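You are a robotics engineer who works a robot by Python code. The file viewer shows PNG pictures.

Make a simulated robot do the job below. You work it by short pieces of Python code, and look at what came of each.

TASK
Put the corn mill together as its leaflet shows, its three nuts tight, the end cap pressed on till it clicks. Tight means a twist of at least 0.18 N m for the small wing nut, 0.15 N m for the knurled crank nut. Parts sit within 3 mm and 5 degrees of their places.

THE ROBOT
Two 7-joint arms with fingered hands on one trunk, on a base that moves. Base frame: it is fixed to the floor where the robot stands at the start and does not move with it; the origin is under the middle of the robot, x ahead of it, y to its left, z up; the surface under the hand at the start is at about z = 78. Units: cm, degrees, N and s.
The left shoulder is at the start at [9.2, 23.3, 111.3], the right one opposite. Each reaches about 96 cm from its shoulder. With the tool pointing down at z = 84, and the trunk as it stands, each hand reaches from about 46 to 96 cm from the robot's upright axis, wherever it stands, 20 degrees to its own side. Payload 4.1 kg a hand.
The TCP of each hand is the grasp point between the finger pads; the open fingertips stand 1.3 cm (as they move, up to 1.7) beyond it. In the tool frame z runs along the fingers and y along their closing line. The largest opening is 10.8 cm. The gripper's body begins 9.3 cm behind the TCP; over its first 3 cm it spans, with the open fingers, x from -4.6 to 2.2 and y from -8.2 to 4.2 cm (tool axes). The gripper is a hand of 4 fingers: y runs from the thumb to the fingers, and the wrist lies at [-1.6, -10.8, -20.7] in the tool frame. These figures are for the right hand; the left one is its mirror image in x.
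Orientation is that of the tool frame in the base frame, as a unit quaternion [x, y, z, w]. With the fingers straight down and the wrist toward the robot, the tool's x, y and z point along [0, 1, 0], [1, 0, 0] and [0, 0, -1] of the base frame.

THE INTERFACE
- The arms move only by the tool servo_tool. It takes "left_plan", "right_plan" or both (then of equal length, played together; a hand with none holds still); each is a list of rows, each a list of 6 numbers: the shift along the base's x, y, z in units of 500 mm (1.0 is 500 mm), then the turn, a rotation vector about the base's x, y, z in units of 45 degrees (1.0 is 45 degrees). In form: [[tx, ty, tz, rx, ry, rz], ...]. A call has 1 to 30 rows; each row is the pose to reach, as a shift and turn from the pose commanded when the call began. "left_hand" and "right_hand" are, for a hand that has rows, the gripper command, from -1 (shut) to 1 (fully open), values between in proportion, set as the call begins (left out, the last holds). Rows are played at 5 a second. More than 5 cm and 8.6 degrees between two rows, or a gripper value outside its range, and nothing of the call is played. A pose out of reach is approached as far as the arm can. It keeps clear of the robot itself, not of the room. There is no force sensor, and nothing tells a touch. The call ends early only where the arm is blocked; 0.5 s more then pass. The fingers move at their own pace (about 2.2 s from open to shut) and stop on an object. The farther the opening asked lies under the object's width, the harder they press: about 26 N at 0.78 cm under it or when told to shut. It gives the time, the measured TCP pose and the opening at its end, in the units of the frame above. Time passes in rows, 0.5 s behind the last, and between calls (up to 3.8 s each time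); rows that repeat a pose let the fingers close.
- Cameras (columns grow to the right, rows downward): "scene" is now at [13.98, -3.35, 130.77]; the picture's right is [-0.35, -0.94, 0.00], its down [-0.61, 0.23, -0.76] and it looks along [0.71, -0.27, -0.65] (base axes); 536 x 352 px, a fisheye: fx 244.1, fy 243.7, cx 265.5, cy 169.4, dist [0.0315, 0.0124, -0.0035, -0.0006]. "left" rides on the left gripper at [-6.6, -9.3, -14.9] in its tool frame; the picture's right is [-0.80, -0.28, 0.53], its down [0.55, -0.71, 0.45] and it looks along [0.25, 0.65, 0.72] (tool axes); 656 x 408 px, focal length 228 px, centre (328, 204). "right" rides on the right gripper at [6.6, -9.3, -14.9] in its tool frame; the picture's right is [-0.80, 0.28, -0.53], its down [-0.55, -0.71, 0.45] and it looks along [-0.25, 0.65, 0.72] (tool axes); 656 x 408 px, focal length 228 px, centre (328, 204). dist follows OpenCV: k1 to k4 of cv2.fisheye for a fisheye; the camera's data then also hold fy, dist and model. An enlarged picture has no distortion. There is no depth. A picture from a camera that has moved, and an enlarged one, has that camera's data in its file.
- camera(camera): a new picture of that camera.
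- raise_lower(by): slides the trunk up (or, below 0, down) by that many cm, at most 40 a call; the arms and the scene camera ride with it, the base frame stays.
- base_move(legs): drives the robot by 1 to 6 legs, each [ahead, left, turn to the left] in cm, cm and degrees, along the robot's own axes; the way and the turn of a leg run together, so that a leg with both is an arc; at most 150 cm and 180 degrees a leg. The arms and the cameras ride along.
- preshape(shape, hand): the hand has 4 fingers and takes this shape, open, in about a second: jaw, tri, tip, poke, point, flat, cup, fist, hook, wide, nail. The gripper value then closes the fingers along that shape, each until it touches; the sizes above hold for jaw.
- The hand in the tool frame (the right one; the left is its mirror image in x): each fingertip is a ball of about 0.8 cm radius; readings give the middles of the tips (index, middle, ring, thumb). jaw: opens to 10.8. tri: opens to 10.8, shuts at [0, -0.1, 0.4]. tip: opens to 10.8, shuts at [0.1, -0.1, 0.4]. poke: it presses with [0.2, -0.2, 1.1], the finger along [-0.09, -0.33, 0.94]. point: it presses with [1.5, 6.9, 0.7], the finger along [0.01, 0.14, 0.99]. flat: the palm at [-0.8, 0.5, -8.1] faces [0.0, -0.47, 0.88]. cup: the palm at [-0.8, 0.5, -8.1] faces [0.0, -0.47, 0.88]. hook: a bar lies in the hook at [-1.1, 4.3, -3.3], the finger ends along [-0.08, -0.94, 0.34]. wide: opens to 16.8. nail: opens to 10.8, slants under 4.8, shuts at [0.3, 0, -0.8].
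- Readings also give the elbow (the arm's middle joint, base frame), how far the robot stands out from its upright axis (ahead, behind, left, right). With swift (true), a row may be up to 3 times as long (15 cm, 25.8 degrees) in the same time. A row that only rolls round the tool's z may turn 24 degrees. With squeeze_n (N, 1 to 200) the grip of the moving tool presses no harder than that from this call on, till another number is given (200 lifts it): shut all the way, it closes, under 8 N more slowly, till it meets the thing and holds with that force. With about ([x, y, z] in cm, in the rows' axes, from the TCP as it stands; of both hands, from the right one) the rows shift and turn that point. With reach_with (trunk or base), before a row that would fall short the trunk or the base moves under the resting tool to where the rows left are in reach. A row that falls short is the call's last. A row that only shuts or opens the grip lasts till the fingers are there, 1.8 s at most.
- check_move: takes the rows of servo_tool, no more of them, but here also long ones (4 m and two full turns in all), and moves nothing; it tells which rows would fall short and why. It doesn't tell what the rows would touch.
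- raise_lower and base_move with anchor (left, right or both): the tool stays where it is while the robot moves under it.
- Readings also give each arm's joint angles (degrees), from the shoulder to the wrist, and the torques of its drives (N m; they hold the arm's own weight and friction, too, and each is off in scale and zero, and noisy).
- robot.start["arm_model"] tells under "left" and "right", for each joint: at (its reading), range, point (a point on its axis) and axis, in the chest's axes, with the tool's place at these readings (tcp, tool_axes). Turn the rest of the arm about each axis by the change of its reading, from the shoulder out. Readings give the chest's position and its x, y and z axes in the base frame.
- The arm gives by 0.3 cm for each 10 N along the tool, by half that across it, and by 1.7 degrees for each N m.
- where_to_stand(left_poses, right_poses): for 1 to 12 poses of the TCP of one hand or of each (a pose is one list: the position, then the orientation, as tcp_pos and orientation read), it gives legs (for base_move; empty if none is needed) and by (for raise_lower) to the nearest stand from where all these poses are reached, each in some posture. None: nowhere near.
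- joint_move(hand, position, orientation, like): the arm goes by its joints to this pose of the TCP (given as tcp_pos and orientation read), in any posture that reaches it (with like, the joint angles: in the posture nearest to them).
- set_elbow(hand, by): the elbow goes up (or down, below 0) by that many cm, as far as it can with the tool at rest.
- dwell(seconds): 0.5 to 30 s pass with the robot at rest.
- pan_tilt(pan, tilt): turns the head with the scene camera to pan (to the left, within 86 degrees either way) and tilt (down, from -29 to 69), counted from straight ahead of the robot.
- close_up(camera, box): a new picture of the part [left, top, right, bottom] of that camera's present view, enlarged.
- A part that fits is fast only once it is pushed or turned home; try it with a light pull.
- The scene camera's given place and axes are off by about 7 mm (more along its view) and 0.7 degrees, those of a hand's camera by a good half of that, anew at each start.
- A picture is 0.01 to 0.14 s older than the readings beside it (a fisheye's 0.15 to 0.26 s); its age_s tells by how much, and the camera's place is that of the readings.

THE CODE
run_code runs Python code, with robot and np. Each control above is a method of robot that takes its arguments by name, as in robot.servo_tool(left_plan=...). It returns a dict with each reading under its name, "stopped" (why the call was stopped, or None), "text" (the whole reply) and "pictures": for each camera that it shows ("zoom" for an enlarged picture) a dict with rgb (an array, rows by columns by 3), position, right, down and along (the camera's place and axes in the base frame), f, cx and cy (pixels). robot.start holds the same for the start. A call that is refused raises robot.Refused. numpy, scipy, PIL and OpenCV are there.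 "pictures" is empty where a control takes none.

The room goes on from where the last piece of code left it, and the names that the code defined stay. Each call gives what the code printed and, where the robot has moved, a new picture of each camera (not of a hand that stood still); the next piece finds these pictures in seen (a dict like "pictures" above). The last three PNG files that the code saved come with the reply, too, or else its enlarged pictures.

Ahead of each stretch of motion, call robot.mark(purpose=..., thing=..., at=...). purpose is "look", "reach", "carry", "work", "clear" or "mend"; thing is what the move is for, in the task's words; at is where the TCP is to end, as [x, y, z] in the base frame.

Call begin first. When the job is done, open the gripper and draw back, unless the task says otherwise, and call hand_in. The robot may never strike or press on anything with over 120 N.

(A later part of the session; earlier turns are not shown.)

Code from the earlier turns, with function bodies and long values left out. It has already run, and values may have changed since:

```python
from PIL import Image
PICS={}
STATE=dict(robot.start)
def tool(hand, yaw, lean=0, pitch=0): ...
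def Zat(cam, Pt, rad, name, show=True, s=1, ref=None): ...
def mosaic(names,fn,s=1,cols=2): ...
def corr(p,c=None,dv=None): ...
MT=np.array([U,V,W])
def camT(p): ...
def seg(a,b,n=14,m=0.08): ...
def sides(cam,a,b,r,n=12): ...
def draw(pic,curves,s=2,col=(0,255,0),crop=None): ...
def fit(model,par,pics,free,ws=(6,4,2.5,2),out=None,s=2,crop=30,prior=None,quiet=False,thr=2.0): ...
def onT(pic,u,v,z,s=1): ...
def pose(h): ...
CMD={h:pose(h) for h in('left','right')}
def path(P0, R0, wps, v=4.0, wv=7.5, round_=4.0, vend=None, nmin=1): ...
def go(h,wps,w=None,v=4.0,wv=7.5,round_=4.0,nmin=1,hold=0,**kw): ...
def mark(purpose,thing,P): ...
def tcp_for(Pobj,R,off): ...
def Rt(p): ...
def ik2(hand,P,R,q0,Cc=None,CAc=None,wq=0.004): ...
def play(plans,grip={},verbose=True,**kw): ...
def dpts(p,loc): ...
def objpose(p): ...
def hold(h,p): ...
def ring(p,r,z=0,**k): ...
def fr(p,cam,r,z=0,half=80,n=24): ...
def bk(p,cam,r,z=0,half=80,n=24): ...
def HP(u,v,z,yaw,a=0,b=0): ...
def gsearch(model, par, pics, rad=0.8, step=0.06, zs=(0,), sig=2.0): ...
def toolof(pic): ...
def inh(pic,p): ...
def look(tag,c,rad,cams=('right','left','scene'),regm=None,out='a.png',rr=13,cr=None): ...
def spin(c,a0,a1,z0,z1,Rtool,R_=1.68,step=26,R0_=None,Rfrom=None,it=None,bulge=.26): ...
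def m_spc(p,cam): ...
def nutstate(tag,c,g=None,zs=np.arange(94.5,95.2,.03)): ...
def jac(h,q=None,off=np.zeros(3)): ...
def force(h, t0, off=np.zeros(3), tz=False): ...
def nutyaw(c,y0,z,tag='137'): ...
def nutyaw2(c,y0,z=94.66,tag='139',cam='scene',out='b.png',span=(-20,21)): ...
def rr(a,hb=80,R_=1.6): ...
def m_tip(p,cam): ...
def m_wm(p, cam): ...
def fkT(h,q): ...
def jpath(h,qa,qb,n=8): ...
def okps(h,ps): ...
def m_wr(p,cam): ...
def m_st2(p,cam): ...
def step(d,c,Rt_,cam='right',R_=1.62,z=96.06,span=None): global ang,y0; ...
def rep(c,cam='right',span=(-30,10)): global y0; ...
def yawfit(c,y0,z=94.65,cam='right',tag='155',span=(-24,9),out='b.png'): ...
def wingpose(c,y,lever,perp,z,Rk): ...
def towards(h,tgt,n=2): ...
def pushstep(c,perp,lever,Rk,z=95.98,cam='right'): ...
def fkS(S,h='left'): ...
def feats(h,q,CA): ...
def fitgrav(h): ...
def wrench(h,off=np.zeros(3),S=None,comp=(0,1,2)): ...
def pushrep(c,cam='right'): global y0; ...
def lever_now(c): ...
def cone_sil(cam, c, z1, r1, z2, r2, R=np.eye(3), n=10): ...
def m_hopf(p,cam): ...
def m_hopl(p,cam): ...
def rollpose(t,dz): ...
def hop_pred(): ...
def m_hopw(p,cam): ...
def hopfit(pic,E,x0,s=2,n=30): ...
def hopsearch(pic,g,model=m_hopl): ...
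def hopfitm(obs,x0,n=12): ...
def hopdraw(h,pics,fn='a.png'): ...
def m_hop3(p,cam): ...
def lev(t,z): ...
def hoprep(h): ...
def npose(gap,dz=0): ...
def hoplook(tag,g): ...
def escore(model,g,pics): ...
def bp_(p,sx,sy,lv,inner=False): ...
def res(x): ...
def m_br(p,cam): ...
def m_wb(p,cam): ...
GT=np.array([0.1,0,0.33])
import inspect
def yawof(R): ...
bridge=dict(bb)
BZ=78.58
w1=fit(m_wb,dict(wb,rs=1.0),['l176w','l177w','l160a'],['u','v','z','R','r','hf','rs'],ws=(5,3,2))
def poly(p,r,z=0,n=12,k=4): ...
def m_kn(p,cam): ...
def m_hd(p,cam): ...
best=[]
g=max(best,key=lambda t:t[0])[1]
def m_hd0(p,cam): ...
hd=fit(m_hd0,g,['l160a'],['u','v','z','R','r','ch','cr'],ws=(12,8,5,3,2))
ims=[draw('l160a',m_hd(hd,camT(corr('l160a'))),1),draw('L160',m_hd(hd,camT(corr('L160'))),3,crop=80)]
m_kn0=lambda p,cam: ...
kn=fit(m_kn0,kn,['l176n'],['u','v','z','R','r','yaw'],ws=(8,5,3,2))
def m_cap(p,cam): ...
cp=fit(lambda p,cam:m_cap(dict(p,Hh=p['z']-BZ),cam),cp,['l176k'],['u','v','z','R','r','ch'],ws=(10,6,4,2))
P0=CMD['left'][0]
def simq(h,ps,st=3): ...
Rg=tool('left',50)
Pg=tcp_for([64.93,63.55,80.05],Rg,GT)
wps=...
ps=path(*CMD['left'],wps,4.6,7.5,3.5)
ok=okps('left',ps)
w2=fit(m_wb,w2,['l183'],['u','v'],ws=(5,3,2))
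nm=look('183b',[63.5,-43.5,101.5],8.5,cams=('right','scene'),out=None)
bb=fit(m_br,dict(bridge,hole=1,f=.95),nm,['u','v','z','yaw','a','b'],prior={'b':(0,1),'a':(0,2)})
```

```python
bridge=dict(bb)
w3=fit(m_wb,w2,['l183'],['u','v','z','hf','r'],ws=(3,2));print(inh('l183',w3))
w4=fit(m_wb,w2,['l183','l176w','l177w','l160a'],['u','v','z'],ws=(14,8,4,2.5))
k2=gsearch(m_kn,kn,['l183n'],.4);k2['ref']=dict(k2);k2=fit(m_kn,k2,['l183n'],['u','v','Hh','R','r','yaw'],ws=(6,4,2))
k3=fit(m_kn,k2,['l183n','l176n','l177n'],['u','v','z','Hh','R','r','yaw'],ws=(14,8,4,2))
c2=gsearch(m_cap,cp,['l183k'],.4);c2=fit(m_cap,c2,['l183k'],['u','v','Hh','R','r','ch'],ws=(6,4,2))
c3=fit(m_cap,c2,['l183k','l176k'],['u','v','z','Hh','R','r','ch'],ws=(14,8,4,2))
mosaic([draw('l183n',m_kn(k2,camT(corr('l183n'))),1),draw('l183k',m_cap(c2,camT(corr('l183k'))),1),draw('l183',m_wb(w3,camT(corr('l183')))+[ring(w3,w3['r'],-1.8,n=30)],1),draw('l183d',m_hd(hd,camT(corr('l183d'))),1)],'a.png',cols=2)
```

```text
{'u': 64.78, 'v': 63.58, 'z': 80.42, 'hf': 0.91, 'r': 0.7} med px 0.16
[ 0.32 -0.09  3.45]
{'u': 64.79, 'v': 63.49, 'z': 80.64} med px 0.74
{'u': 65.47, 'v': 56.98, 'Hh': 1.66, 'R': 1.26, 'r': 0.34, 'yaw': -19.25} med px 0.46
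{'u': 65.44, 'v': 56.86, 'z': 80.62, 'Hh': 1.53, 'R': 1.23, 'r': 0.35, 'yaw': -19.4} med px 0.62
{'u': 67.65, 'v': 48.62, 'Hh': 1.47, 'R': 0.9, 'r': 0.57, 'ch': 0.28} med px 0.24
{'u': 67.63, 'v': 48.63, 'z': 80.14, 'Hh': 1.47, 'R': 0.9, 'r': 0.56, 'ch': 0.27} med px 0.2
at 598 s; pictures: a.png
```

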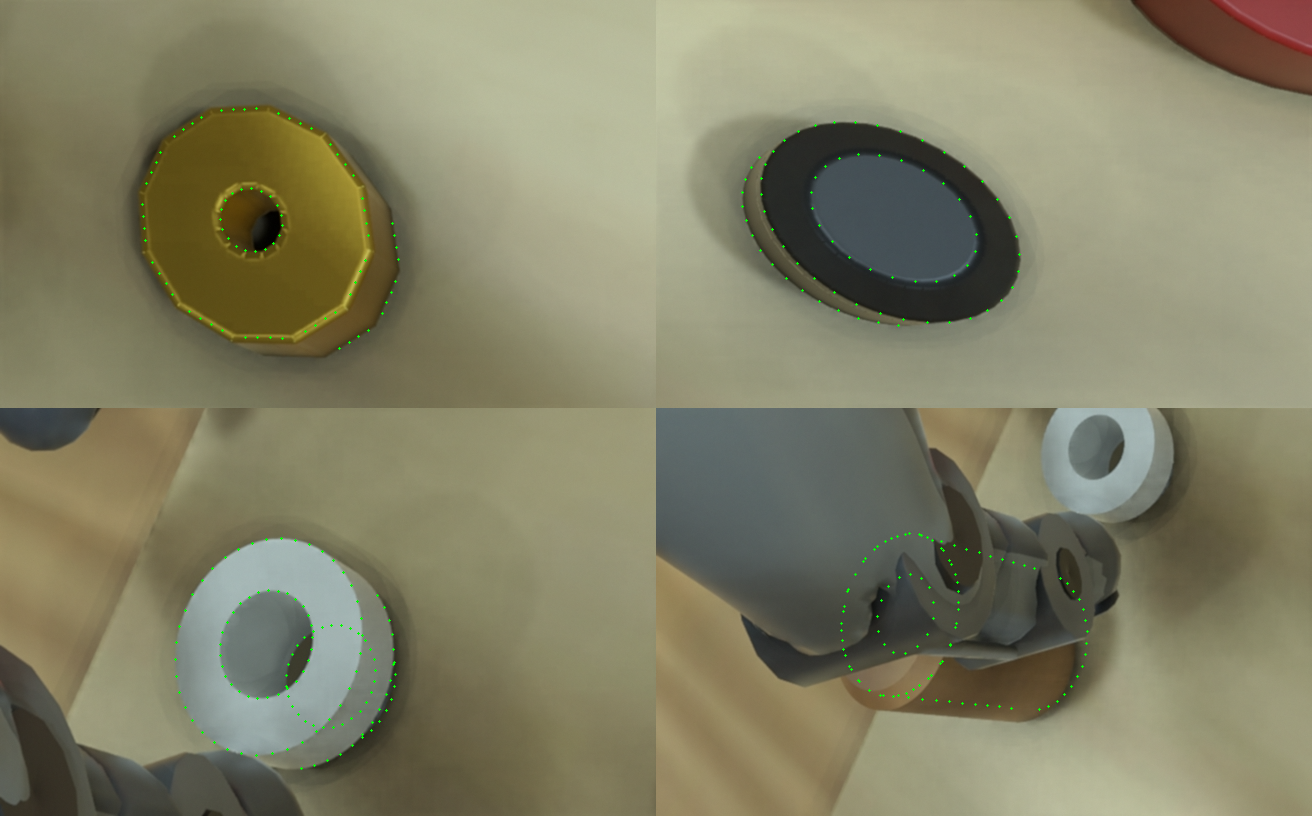

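```python
Pc,Rc=CMD['left'];d=inh('l183',w3)-np.array([0.04,-0.05,-0.05])
Pm,Rm=toolof('l183');tgt=Pm+MT@(Rm@d);print(tgt,Pm-Pc)
Pg=tgt-0.5*(Pm-Pc)
go('left',[(Pg,Rc)],v=1.2,w=4.2)
Zat('left',[64.8,63.55,80.3],2.6,'l184',False)
m_wbt=lambda p,cam:[ring(p,p['r'],0,n=30),fr(p,cam,p['R'],0,60,16),bk(p,cam,p['R'],0,60,16)]
w5=gsearch(m_wbt,w3,['l184'],.4);w5=fit(m_wbt,w5,['l184'],['u','v'],ws=(5,3,2));print(inh('l184',w5))
draw('l184',m_wbt(w5,camT(corr('l184'))),1).save('a.png')
```

```text
[64.84 63.59 80.37] [ 0.09 -0.04 -0.01]
left t 599.6 T [64.89 63.77 80.34] err [ 0.09  0.16 -0.04] [-0.21  0.15  0.01] w 4.27 tips [[-1.04, 2.9, 0.48], [1.07, 2.83, 0.44], [2.68, -0.64, -6.04], [0.2, -2.96, 0.28]] q [67.9, 115.2, -118.4, 98.3, 48.6, -29.8, 99.3]
{'u': 64.85, 'v': 63.68} med px 0.23
[-0.03 -0.   -0.11]
at 600 s; pictures: scene, left, a.png
```

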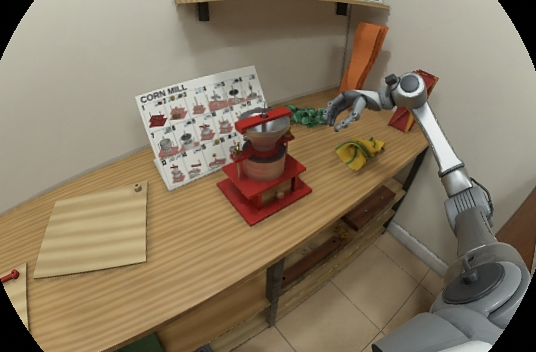

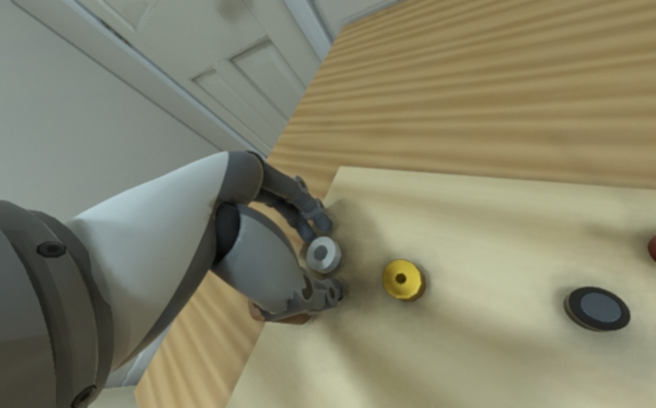

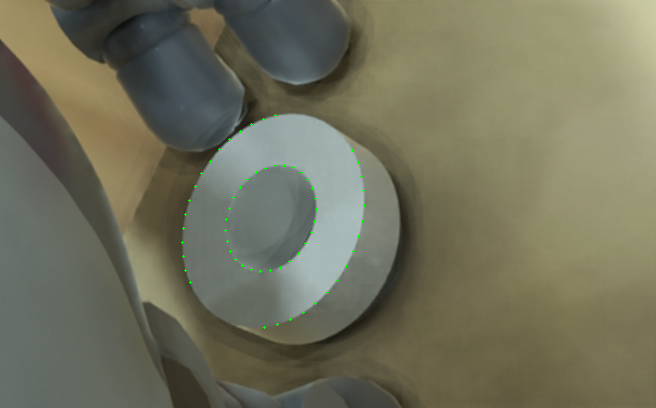

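```python
for nm_,c,r in [('l184n',(65.5,57.1,79.5),2.3),('l184k',(67.7,48.76,79.5),2)]:
    try: Zat('left',c,r,nm_,False)
    except Exception as e: print(nm_,e)
play({'left':[CMD['left']]*4},{'left':1.0},squeeze_n=10)
mark('carry','white bush',[63.5,-43.5,103.1])
go('left',[(CMD['left'][0]+[0,0,2.0],None)],v=1.0)
def inlook(tag,model,par,guess,free=('u','v','z','a','b'),rad=2.4,sr=.4,prior=None,h='left'):
    P_,R_=pose(h);c=P_+MT@(R_@np.array(guess));Zat(h,c,rad,tag,False)
    p=dict(par,u=c[0],v=c[1],z=c[2]);p['ref']=dict(p);p=gsearch(model,p,[tag],sr,zs=(-.2,0,.2));p=fit(model,p,[tag],list(free),ws=(5,3,2),prior=prior)
    print(tag,inh(tag,p),'score',round(escore(model,p,[tag]),1));return p,draw(tag,model(p,camT(corr(tag))),1)
m_wbh=lambda p,cam:[ring(p,p['r'],0,n=30),ring(p,p['R'],0,n=40),fr(p,cam,p['R'],-p['hf'],45,12)]
w6,im=inlook('l185',m_wbh,dict(w3,a=0,b=0,Hh=1.8),[0,0,-.1]);im.save('a.png')
```

```text
left t 601.3 T [64.9  63.76 80.36] err [ 0.1   0.15 -0.02] [-0.21  0.15  0.01] w 1.99 tips [[-0.91, 1.64, 0.44], [0.86, 1.58, 0.37], [2.73, -0.62, -6.75], [0.09, -2.03, 0.28]] q [68.0, 115.2, -118.4, 98.3, 48.7, -29.8, 99.3]
left t 602.6 T [64.92 63.63 82.36] err [ 0.12  0.02 -0.02] [-0.02 -0.11  0.16] w 1.99 tips [[-0.91, 1.64, 0.44], [0.92, 1.69, 0.35], [2.66, -0.49, -7.05], [0.09, -2.03, 0.28]] q [68.7, 117.1, -115.5, 99.6, 52.7, -32.5, 94.2]
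{'u': 64.82, 'v': 63.67, 'z': 82.42, 'a': -0.6, 'b': 0.42} med px 0.22
l185 [ 0.04 -0.02 -0.09] score 23.7
at 603 s; pictures: scene, left, a.png
```

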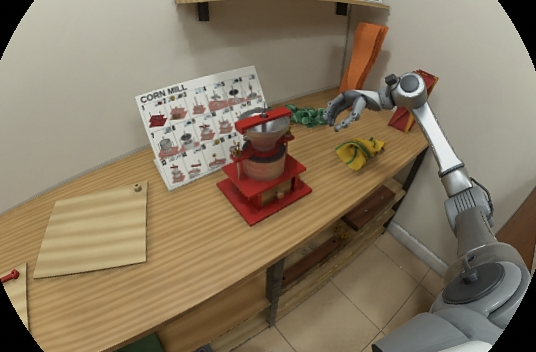

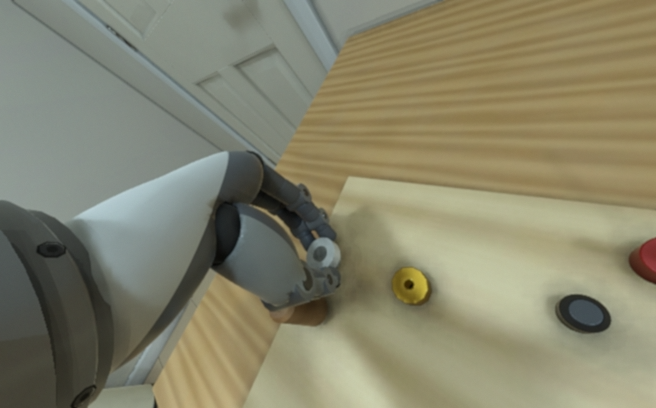

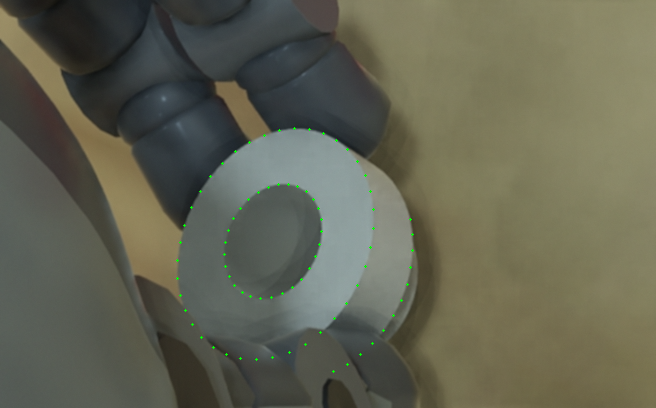

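```python
Pt,Rtl=toolof('l185');Pn,Rn=objpose(dict(w6,yaw=50));H=(Rtl.T@((Pn-Pt)@MT),Rtl.T@Rn)
tg=HP(63.45,-43.57,108.4,0)
P0=CMD['left'][0]
wps=[(P0+[0.5,-1,9],None),([70,10,104],tool('left',0)),([66,-25,111],tool('left',-8)),(tg[0]+[0,2.5,1.8],tg[1]),tg]
ps=path(*CMD['left'],wps,4.6,7.5,4);ok=okps('left',ps);print(len(ps),ok);assert ok[0]
play({'left':ps})
nm=look('186',[63.47,-43.55,105.5],4.2,out=None)
w7,im=inlook('l186i',m_wbh,dict(w6,a=0,b=0),[0.04,0,-.09])
mosaic([Image.fromarray(PICS[n]['rgb']) for n in nm]+[im],'a.png',cols=2)
```

```text
28 (True, 'every row is in reach')
left t 609.5 T [ 63.58 -43.51 108.24] err [ 0.11  0.1  -0.07] [-0.09 -0.27 -0.12] w 1.98 tips [[-1.02, 1.51, 0.54], [1.03, 1.68, 0.39], [2.66, -0.49, -7.05], [0.09, -2.03, 0.28]] q [118.7, 13.0, -82.0, 79.5, 80.9, -92.0, 104.9]
r186 [ 0.01 -0.03 -0.04 -0.05  0.14 -0.  ] l186 [-0.01 -0.02 -0.08 -0.02  0.09 -0.02] s186 [-0.15 -0.17 -0.17 -0.18  0.04  0.02] 
{'u': 63.57, 'v': -43.53, 'z': 108.35, 'a': 3.09, 'b': 0.42} med px 0.11
l186i [-0.05 -0.02 -0.16] score 25.5
at 609 s; pictures: scene, left, a.png
```

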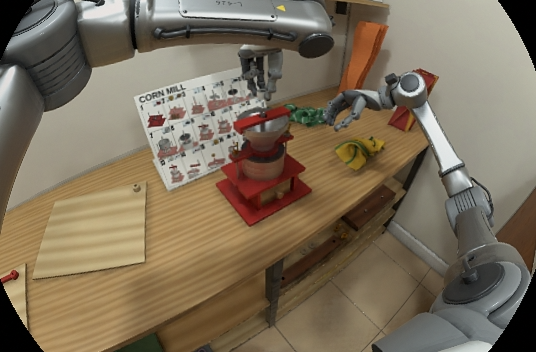

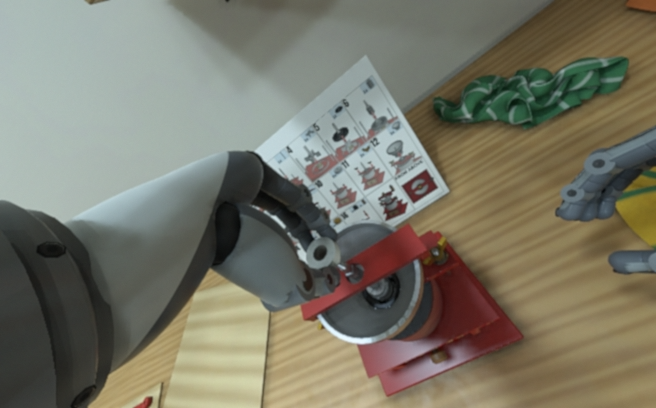

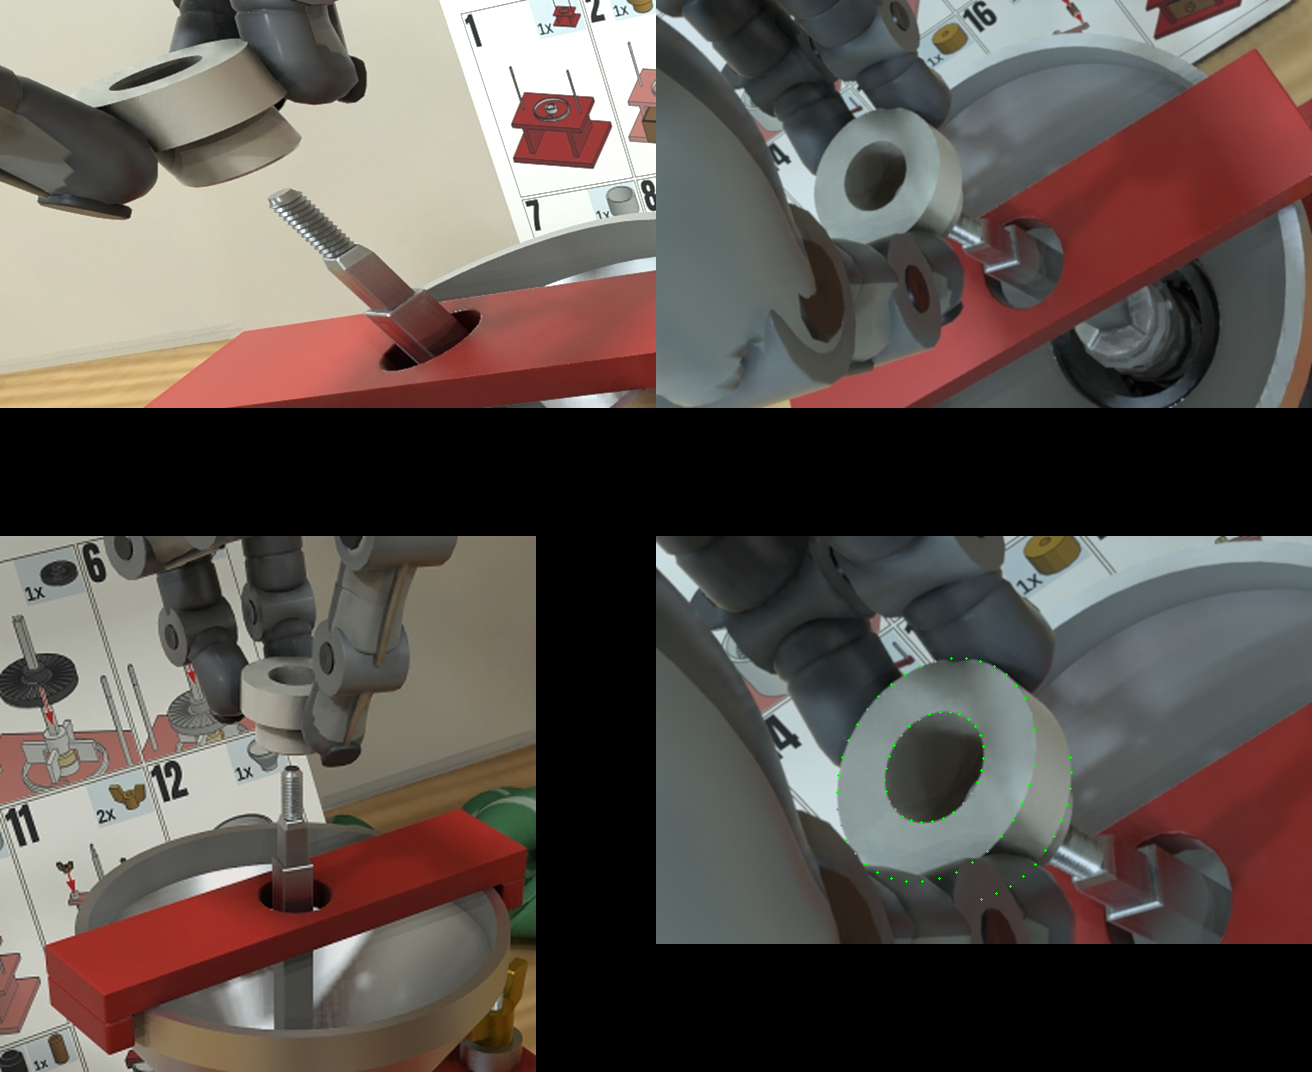

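```python
def m_top(p,cam):
    # z = shoulder of the big square
    q0=p.get('ref',p);c=Rt(q0).T@(cam-np.array([q0['u'],q0['v'],q0['z']]));cs=[]
    for hw,z0,z1,use in ((p['h1'],p.get('lo',-.8),0,p.get('big',1)),(p['h2'],p.get('lo2',.1),p['l2'],p.get('small',1))):
        if not use: continue
        K=[(-1,1),(-1,-1),(1,-1),(1,1)];N=[(-1,0),(0,-1),(1,0),(0,1)];vis=[(c[:2]@np.array(n)-hw)/np.linalg.norm(c[:2])>.12 for n in N]
        for i in range(4):
            a,b=K[i],K[(i+1)%4]
            if vis[i]: cs.append(seg(*dpts(p,[[a[0]*hw,a[1]*hw,z1],[b[0]*hw,b[1]*hw,z1]]),5,.2))
            if vis[i] or vis[i-1]: cs.append(seg(*dpts(p,[[a[0]*hw,a[1]*hw,z0],[a[0]*hw,a[1]*hw,z1]]),8,.1))
    if p.get('tip',1) and cam[2]<126 or (p.get('tip',1) and cam[0]<40): cs+=sides(cam,*dpts(p,[[0,0,p['l2']+.2],[0,0,p['l3']-.2]]),.27,8)+[ring(p,.2,p['l3'],n=12)]
    return cs
Zat('scene',[63.47,-43.55,105],3.4,'s186',False)
tp=dict(u=63.45,v=-43.58,z=103.15,yaw=-13.5,a=0,b=0,h1=.45,h2=.31,l2=1.3,l3=2.83);tp['ref']=dict(tp)
tp=gsearch(m_top,tp,['r186','s186'],.3,.03,zs=(-.1,0,.1));tp=fit(m_top,tp,['r186','s186','l186'],['u','v','z','yaw','l2','l3','h1','h2'],ws=(4,2.5,1.5))
m_hole=lambda p,cam:[ring(p,p['rh'],0,n=40)]
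ho=dict(u=63.47,v=-43.49,z=102.14,rh=1.03);ho=gsearch(m_hole,ho,['r186','s186','l186'],.3,.03);ho=fit(m_hole,ho,['r186','s186','l186'],['u','v','z','rh'],ws=(4,2.5,1.5))
def m_wb3(p,cam):
    cs=[ring(p,p['r'],0,n=24),ring(p,p['R'],0,n=40),fr(p,cam,p['R'],-p['hf'],70,20)]
    if p.get('stem',1) and (cam[2]<118 or cam[0]<40): cs+=[fr(p,cam,p['rs'],-p['Hh']+p['cb'],60,14),fr(p,cam,p['rb'],-p['Hh'],60,14)]
    return cs
w8=fit(m_wb3,dict(w7,rs=.98,cb=.35,rb=.88),['r186','s186','l186'],['u','v','z','a','b','rs','cb','rb','Hh'],ws=(6,4,2.5,1.5))
mosaic([draw(n,m_top(tp,camT(corr(n)))+m_hole(ho,0)+m_wb3(w8,camT(corr(n))),1) for n in ['r186','l186','s186']],'a.png',cols=2)
```

```text
{'u': 63.54, 'v': -43.48, 'z': 103.22, 'yaw': -14.17, 'l2': 1.33, 'l3': 2.71, 'h1': 0.45, 'h2': 0.31} med px 0.27
{'u': 63.45, 'v': -43.51, 'z': 102.17, 'rh': 1.05} med px 0.21
{'u': 63.52, 'v': -43.59, 'z': 108.46, 'a': 3.63, 'b': 1.02, 'rs': 1.32, 'cb': 0.31, 'rb': 0.76, 'Hh': 1.85} med px 0.36
at 609 s; pictures: a.png
```

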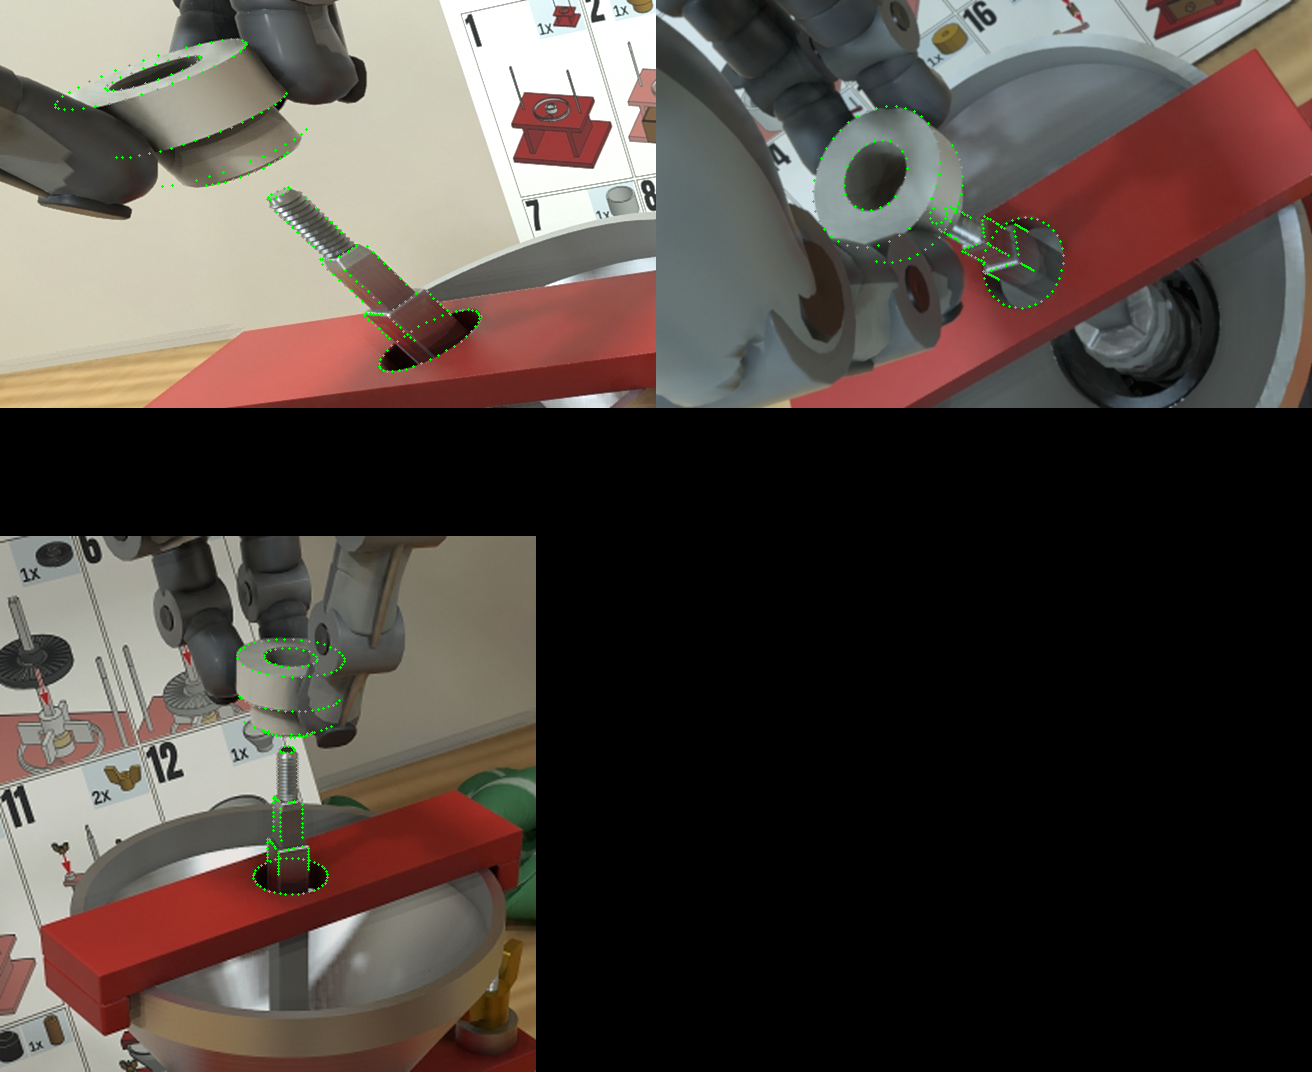

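```python
w8=fit(m_wb3,dict(w8,stem=0),['r186','s186','l186'],['u','v','z','a','b'],ws=(3,2,1.5))
H=hold('left',dict(w8,yaw=0))
go('left',[HP(63.53,-43.49,108.2,0),HP(63.53,-43.49,105.25,0)],v=0.8,wv=2.5,round_=.3)
def wlook(tag,g):
    nm=look(tag,[63.5,-43.5,g['z']-1],3.6,out=None)
    p=gsearch(m_wb3,g,nm,.3,.04,zs=(-.2,-.1,0,.1,.2));p=fit(m_wb3,p,nm,['u','v','z','a','b'],ws=(4,2.5,1.5))
    return nm,p
nm,w9=wlook('187',dict(w8,u=63.53,v=-43.49,z=105.25,a=0,b=0))
t2=fit(m_top,dict(tp,small=0,tip=0),nm,['u','v'],ws=(3,2,1.5));h2=fit(m_hole,ho,nm,['u','v'],ws=(3,2,1.5))
mosaic([draw(n,m_top(t2,camT(corr(n)))+m_hole(h2,0)+m_wb3(w9,camT(corr(n))),1) for n in nm],'a.png',cols=2)
```

```text
{'u': 63.52, 'v': -43.59, 'z': 108.46, 'a': 3.67, 'b': 0.99} med px 0.37
left t 611.6 T [ 63.58 -43.54 105.15] err [ 0.09 -0.01  0.04] [ 0.31  0.17 -0.27] w 2.02 tips [[-0.94, 1.5, 0.42], [1.03, 1.68, 0.39], [2.66, -0.49, -7.05], [0.09, -2.03, 0.28]] q [115.3, 14.7, -83.0, 85.7, 76.6, -89.3, 111.1]
r187 [ 0.02 -0.04 -0.03 -0.01  0.11  0.07] l187 [ 0.02 -0.08 -0.02 -0.18  0.04 -0.12] s187 [-0.18 -0.14 -0.18 -0.16  0.04  0.  ] 
{'u': 63.41, 'v': -43.42, 'z': 105.28, 'a': -1.66, 'b': -1.03} med px 0.22
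{'u': 63.53, 'v': -43.47} med px 0.22
{'u': 63.45, 'v': -43.51} med px 0.25
at 612 s; pictures: scene, left, a.png
```

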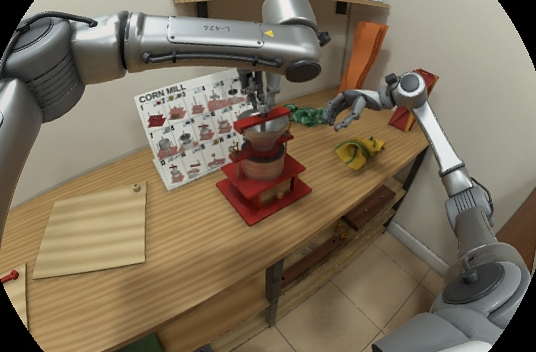

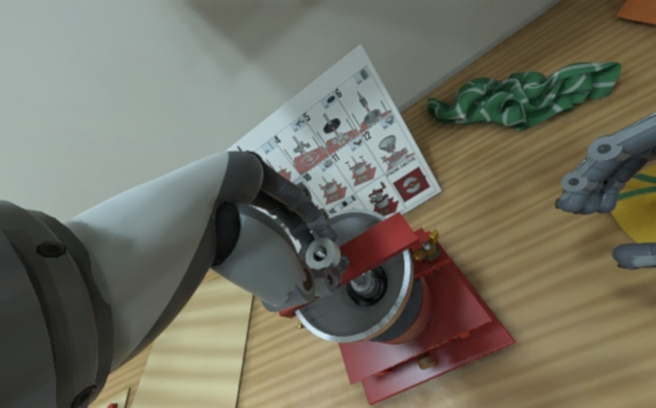

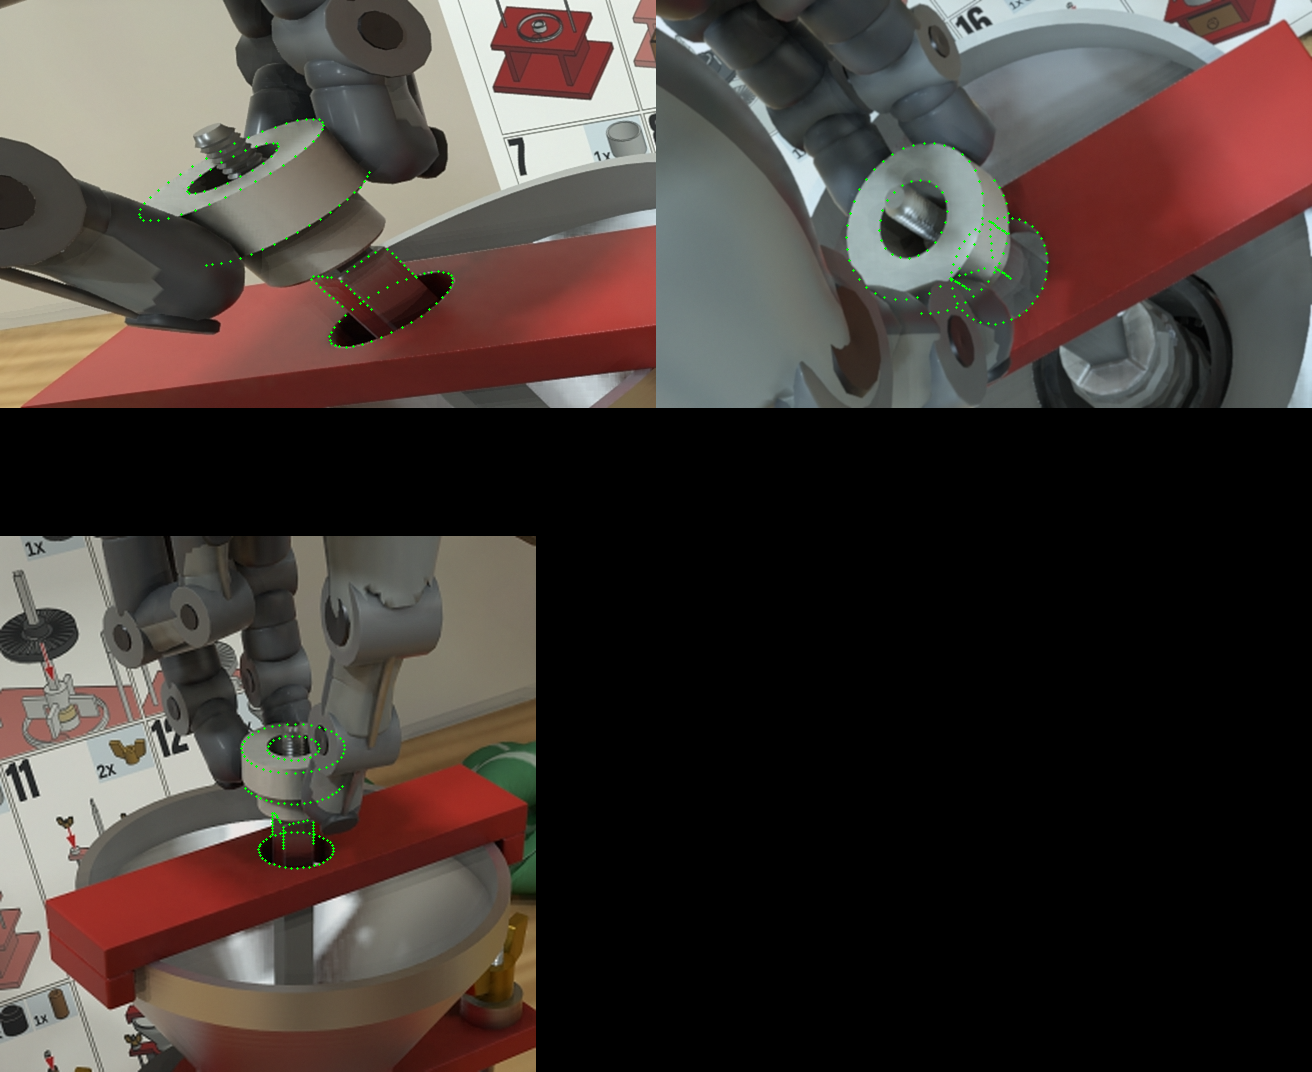

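```python
H=hold('left',dict(w9,yaw=0))
go('left',[HP(63.49,-43.47,105.1,0,a=-.4,b=-.3),HP(63.48,-43.49,103.75,0,a=-.4,b=-.3)],v=0.35,wv=1.5,round_=.1)
nm,w10=wlook('188',dict(w8,u=63.5,v=-43.49,z=103.8,a=0,b=0))
Zat('left',[63.5,-43.5,103.7],2.4,'l188i',False);q_=fit(m_wbh,w10,['l188i'],['u','v','z','a','b'],ws=(8,4,2));print(inh('l188i',q_))
mosaic([draw(n,m_hole(h2,0)+m_wb3(w10,camT(corr(n))),1) for n in nm],'a.png',cols=2)
```

```text
left t 613.5 T [ 63.57 -43.61 103.64] err [ 0.01 -0.01  0.06] [ 0.01  0.04 -0.19] w 1.87 tips [[-0.94, 1.5, 0.42], [1.03, 1.68, 0.39], [2.66, -0.49, -7.05], [0.1, -1.93, 0.26]] q [114.9, 13.8, -84.4, 84.9, 77.0, -88.6, 110.9]
r188 [ 0.05 -0.03 -0.02 -0.17  0.06 -0.03] l188 [-0.02 -0.02 -0.02 -0.11  0.03  0.02] s188 [-0.22 -0.06 -0.16 -0.08  0.07  0.01] 
{'u': 63.63, 'v': -43.51, 'z': 103.72, 'a': -0.35, 'b': -0.05} med px 0.37
{'u': 63.51, 'v': -43.6, 'z': 103.88, 'a': 7.7, 'b': -1.52} med px 0.2
[-0.1  -0.11 -0.3 ]
at 613 s; pictures: scene, left, a.png
```

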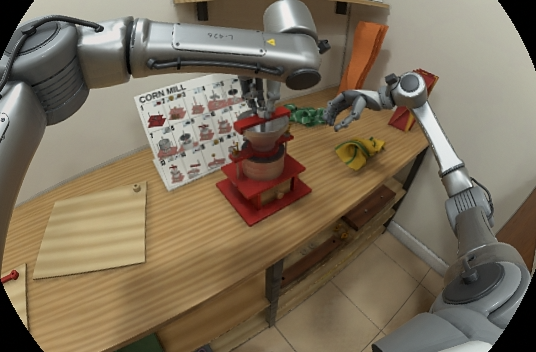

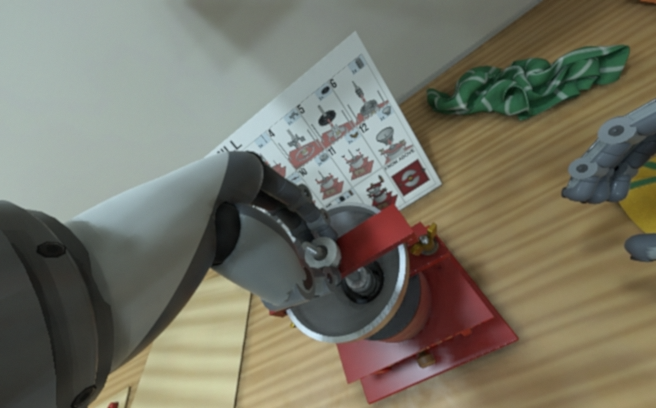

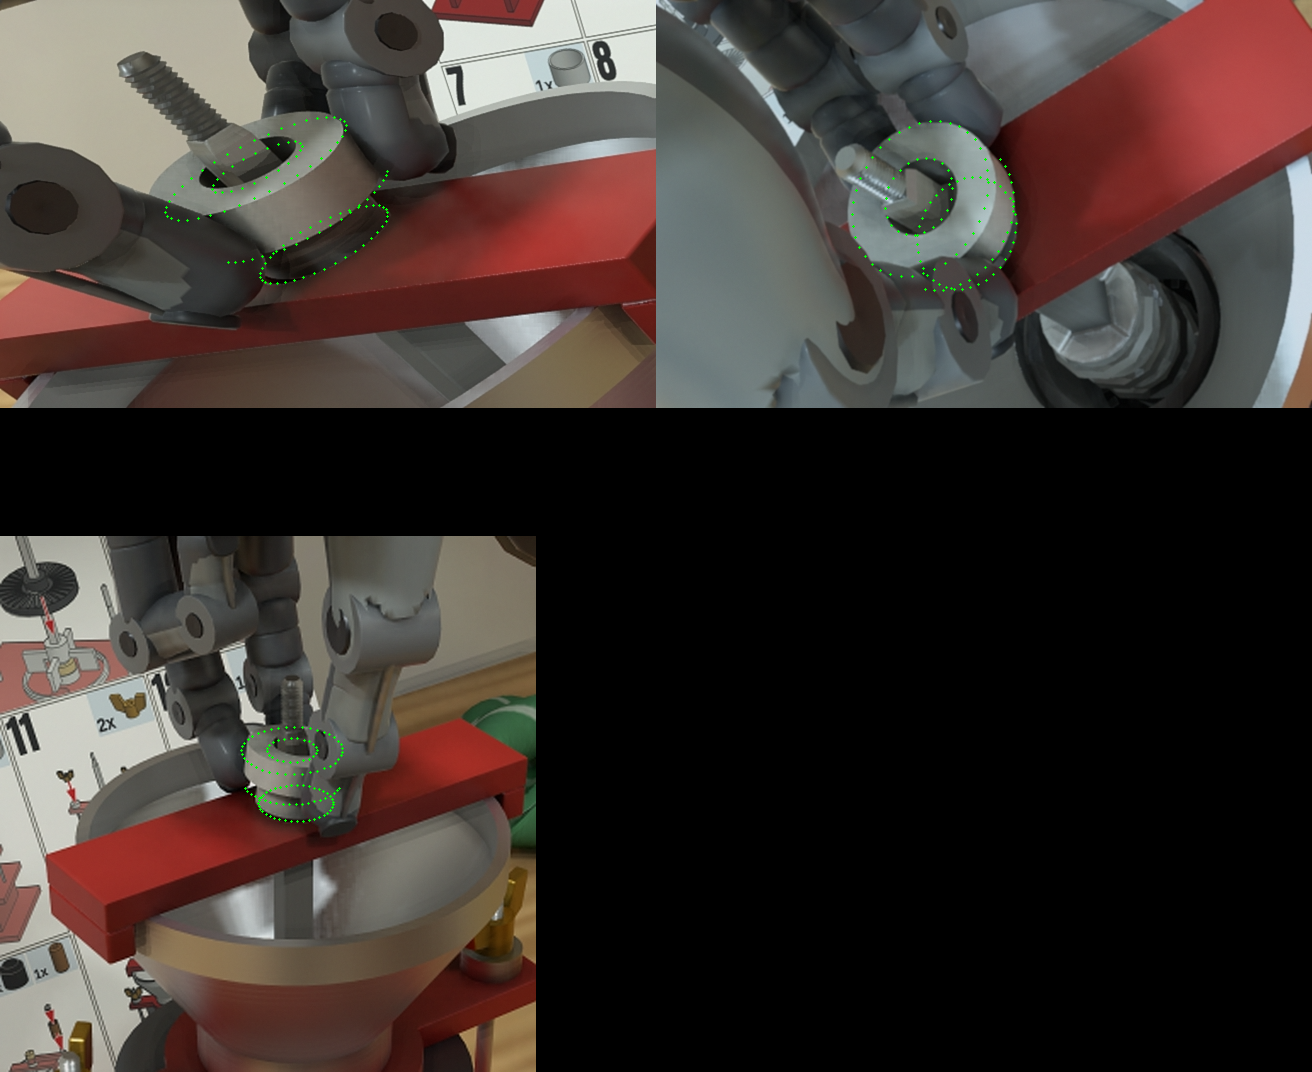

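```python
w10=fit(m_wb3,q_|dict(stem=0),nm,['u','v','z','a','b'],ws=(6,4,2.5,1.5))
t3=fit(m_top,dict(tp,big=0,lo2=.8),nm,['u','v'],ws=(4,3,2,1.5))
print('bottom',dpts(w10,[[0,0,-1.8]]))
Zat('right',[63.5,-43.5,102.8],2.0,'r188z',False);Zat('scene',[63.5,-43.5,102.8],2.0,'s188z',False)
mosaic([draw(n,m_hole(h2,0)+m_wb3(w10,camT(corr(n)))+m_top(t3,camT(corr(n))),1) for n in ['r188','s188']]+[Image.fromarray(PICS[n]['rgb']) for n in ['r188z','s188z']],'a.png',cols=2)
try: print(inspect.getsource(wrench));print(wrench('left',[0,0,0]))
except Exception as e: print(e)
```

```text
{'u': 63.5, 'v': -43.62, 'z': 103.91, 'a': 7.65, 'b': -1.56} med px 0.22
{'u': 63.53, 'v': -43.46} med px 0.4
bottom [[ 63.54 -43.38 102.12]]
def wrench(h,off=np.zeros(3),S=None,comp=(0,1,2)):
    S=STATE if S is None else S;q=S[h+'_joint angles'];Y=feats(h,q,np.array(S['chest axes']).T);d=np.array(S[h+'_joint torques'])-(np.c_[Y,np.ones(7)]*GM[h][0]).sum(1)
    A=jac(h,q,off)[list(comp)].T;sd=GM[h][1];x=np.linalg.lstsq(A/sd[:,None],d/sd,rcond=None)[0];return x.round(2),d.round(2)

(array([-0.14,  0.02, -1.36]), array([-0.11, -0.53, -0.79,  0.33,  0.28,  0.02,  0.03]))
at 613 s; pictures: a.png
```

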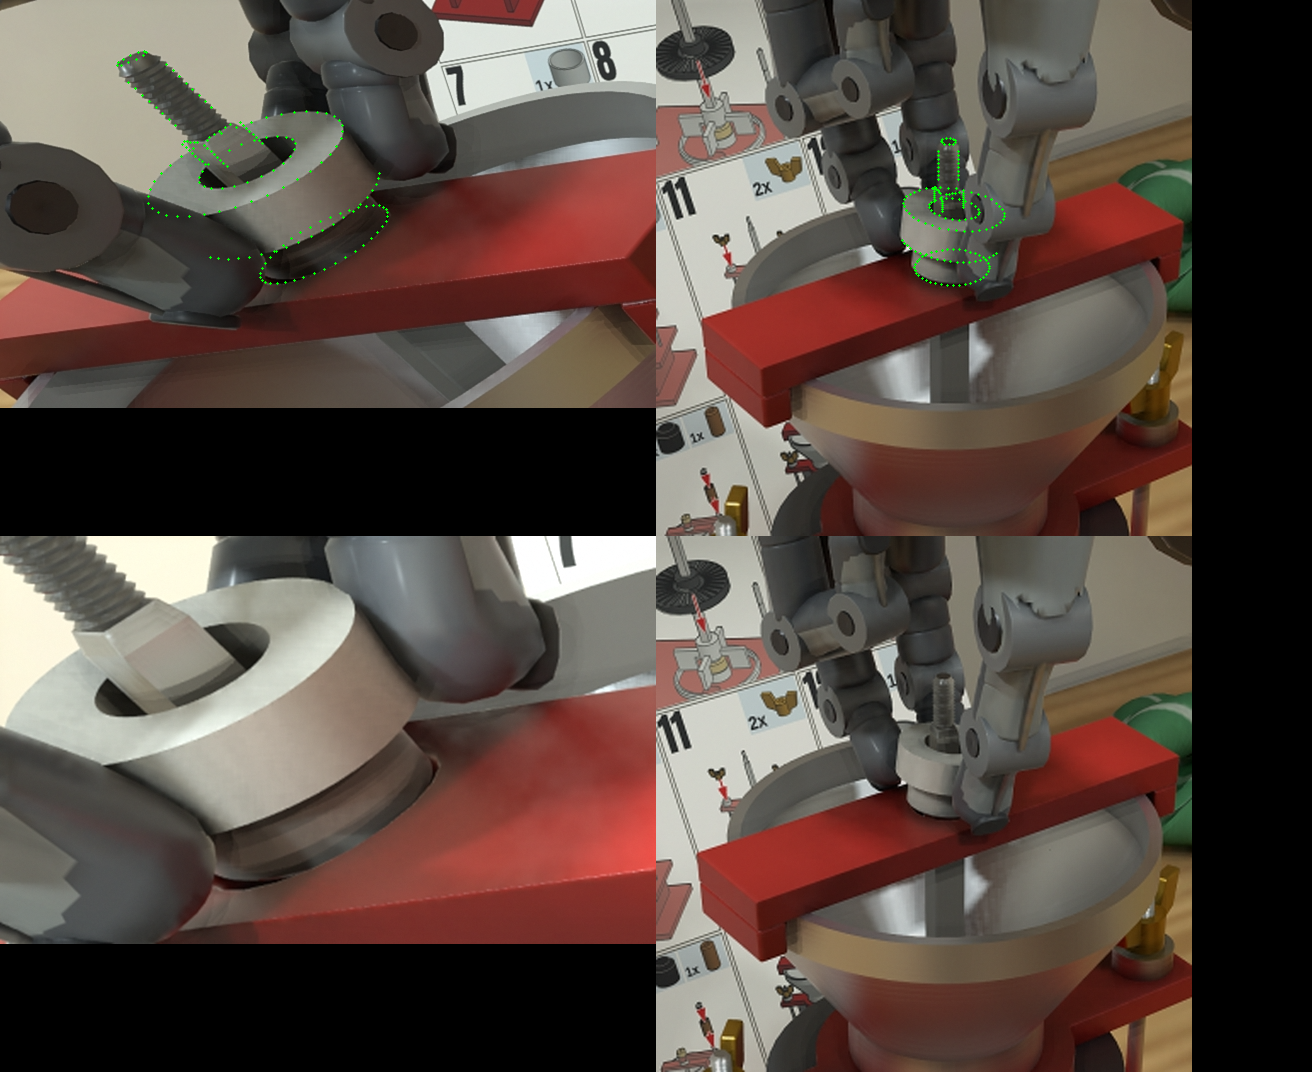

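```python
H=hold('left',dict(w10,yaw=0))
go('left',[HP(63.45,-43.54,103.98,0,a=1,b=-.5),HP(63.45,-43.53,103.5,0,a=1,b=-.5)],v=0.18,wv=2,round_=.05)
nm,w11=wlook('189',dict(w10,u=63.46,v=-43.52,z=103.55,a=1,b=0))
Zat('left',[63.5,-43.5,103.5],2.4,'l189i',False);q_=fit(m_wbh,w11,['l189i'],['u','v','z','a','b'],ws=(8,4,2));print(inh('l189i',q_),wrench('left')[0])
mosaic([draw(n,m_wb3(w11,camT(corr(n))),1) for n in nm],'a.png',cols=2)
```

```text
left t 615.6 T [ 63.6  -43.59 103.64] err [ 0.1  -0.05  0.47] [-0.15 -0.41 -0.03] w 1.98 tips [[-0.99, 1.44, 0.36], [1.1, 1.57, 0.32], [2.66, -0.49, -7.05], [0.1, -1.93, 0.26]] q [112.5, 17.1, -83.1, 90.1, 73.5, -85.1, 116.2]
r189 [ 0.03 -0.03 -0.02 -0.09  0.05 -0.02] l189 [-0.04 -0.09  0.05 -0.23 -0.01 -0.01] s189 [-0.22 -0.07 -0.16 -0.08  0.07 -0.  ] 
{'u': 63.7, 'v': -43.51, 'z': 103.75, 'a': 1.45, 'b': 0.96} med px 0.21
{'u': 63.55, 'v': -43.61, 'z': 103.93, 'a': 4.84, 'b': 4.02} med px 0.4
[-0.16 -0.04 -0.33] [ -2.34  -0.61 -10.27]
at 616 s; pictures: scene, left, a.png
```

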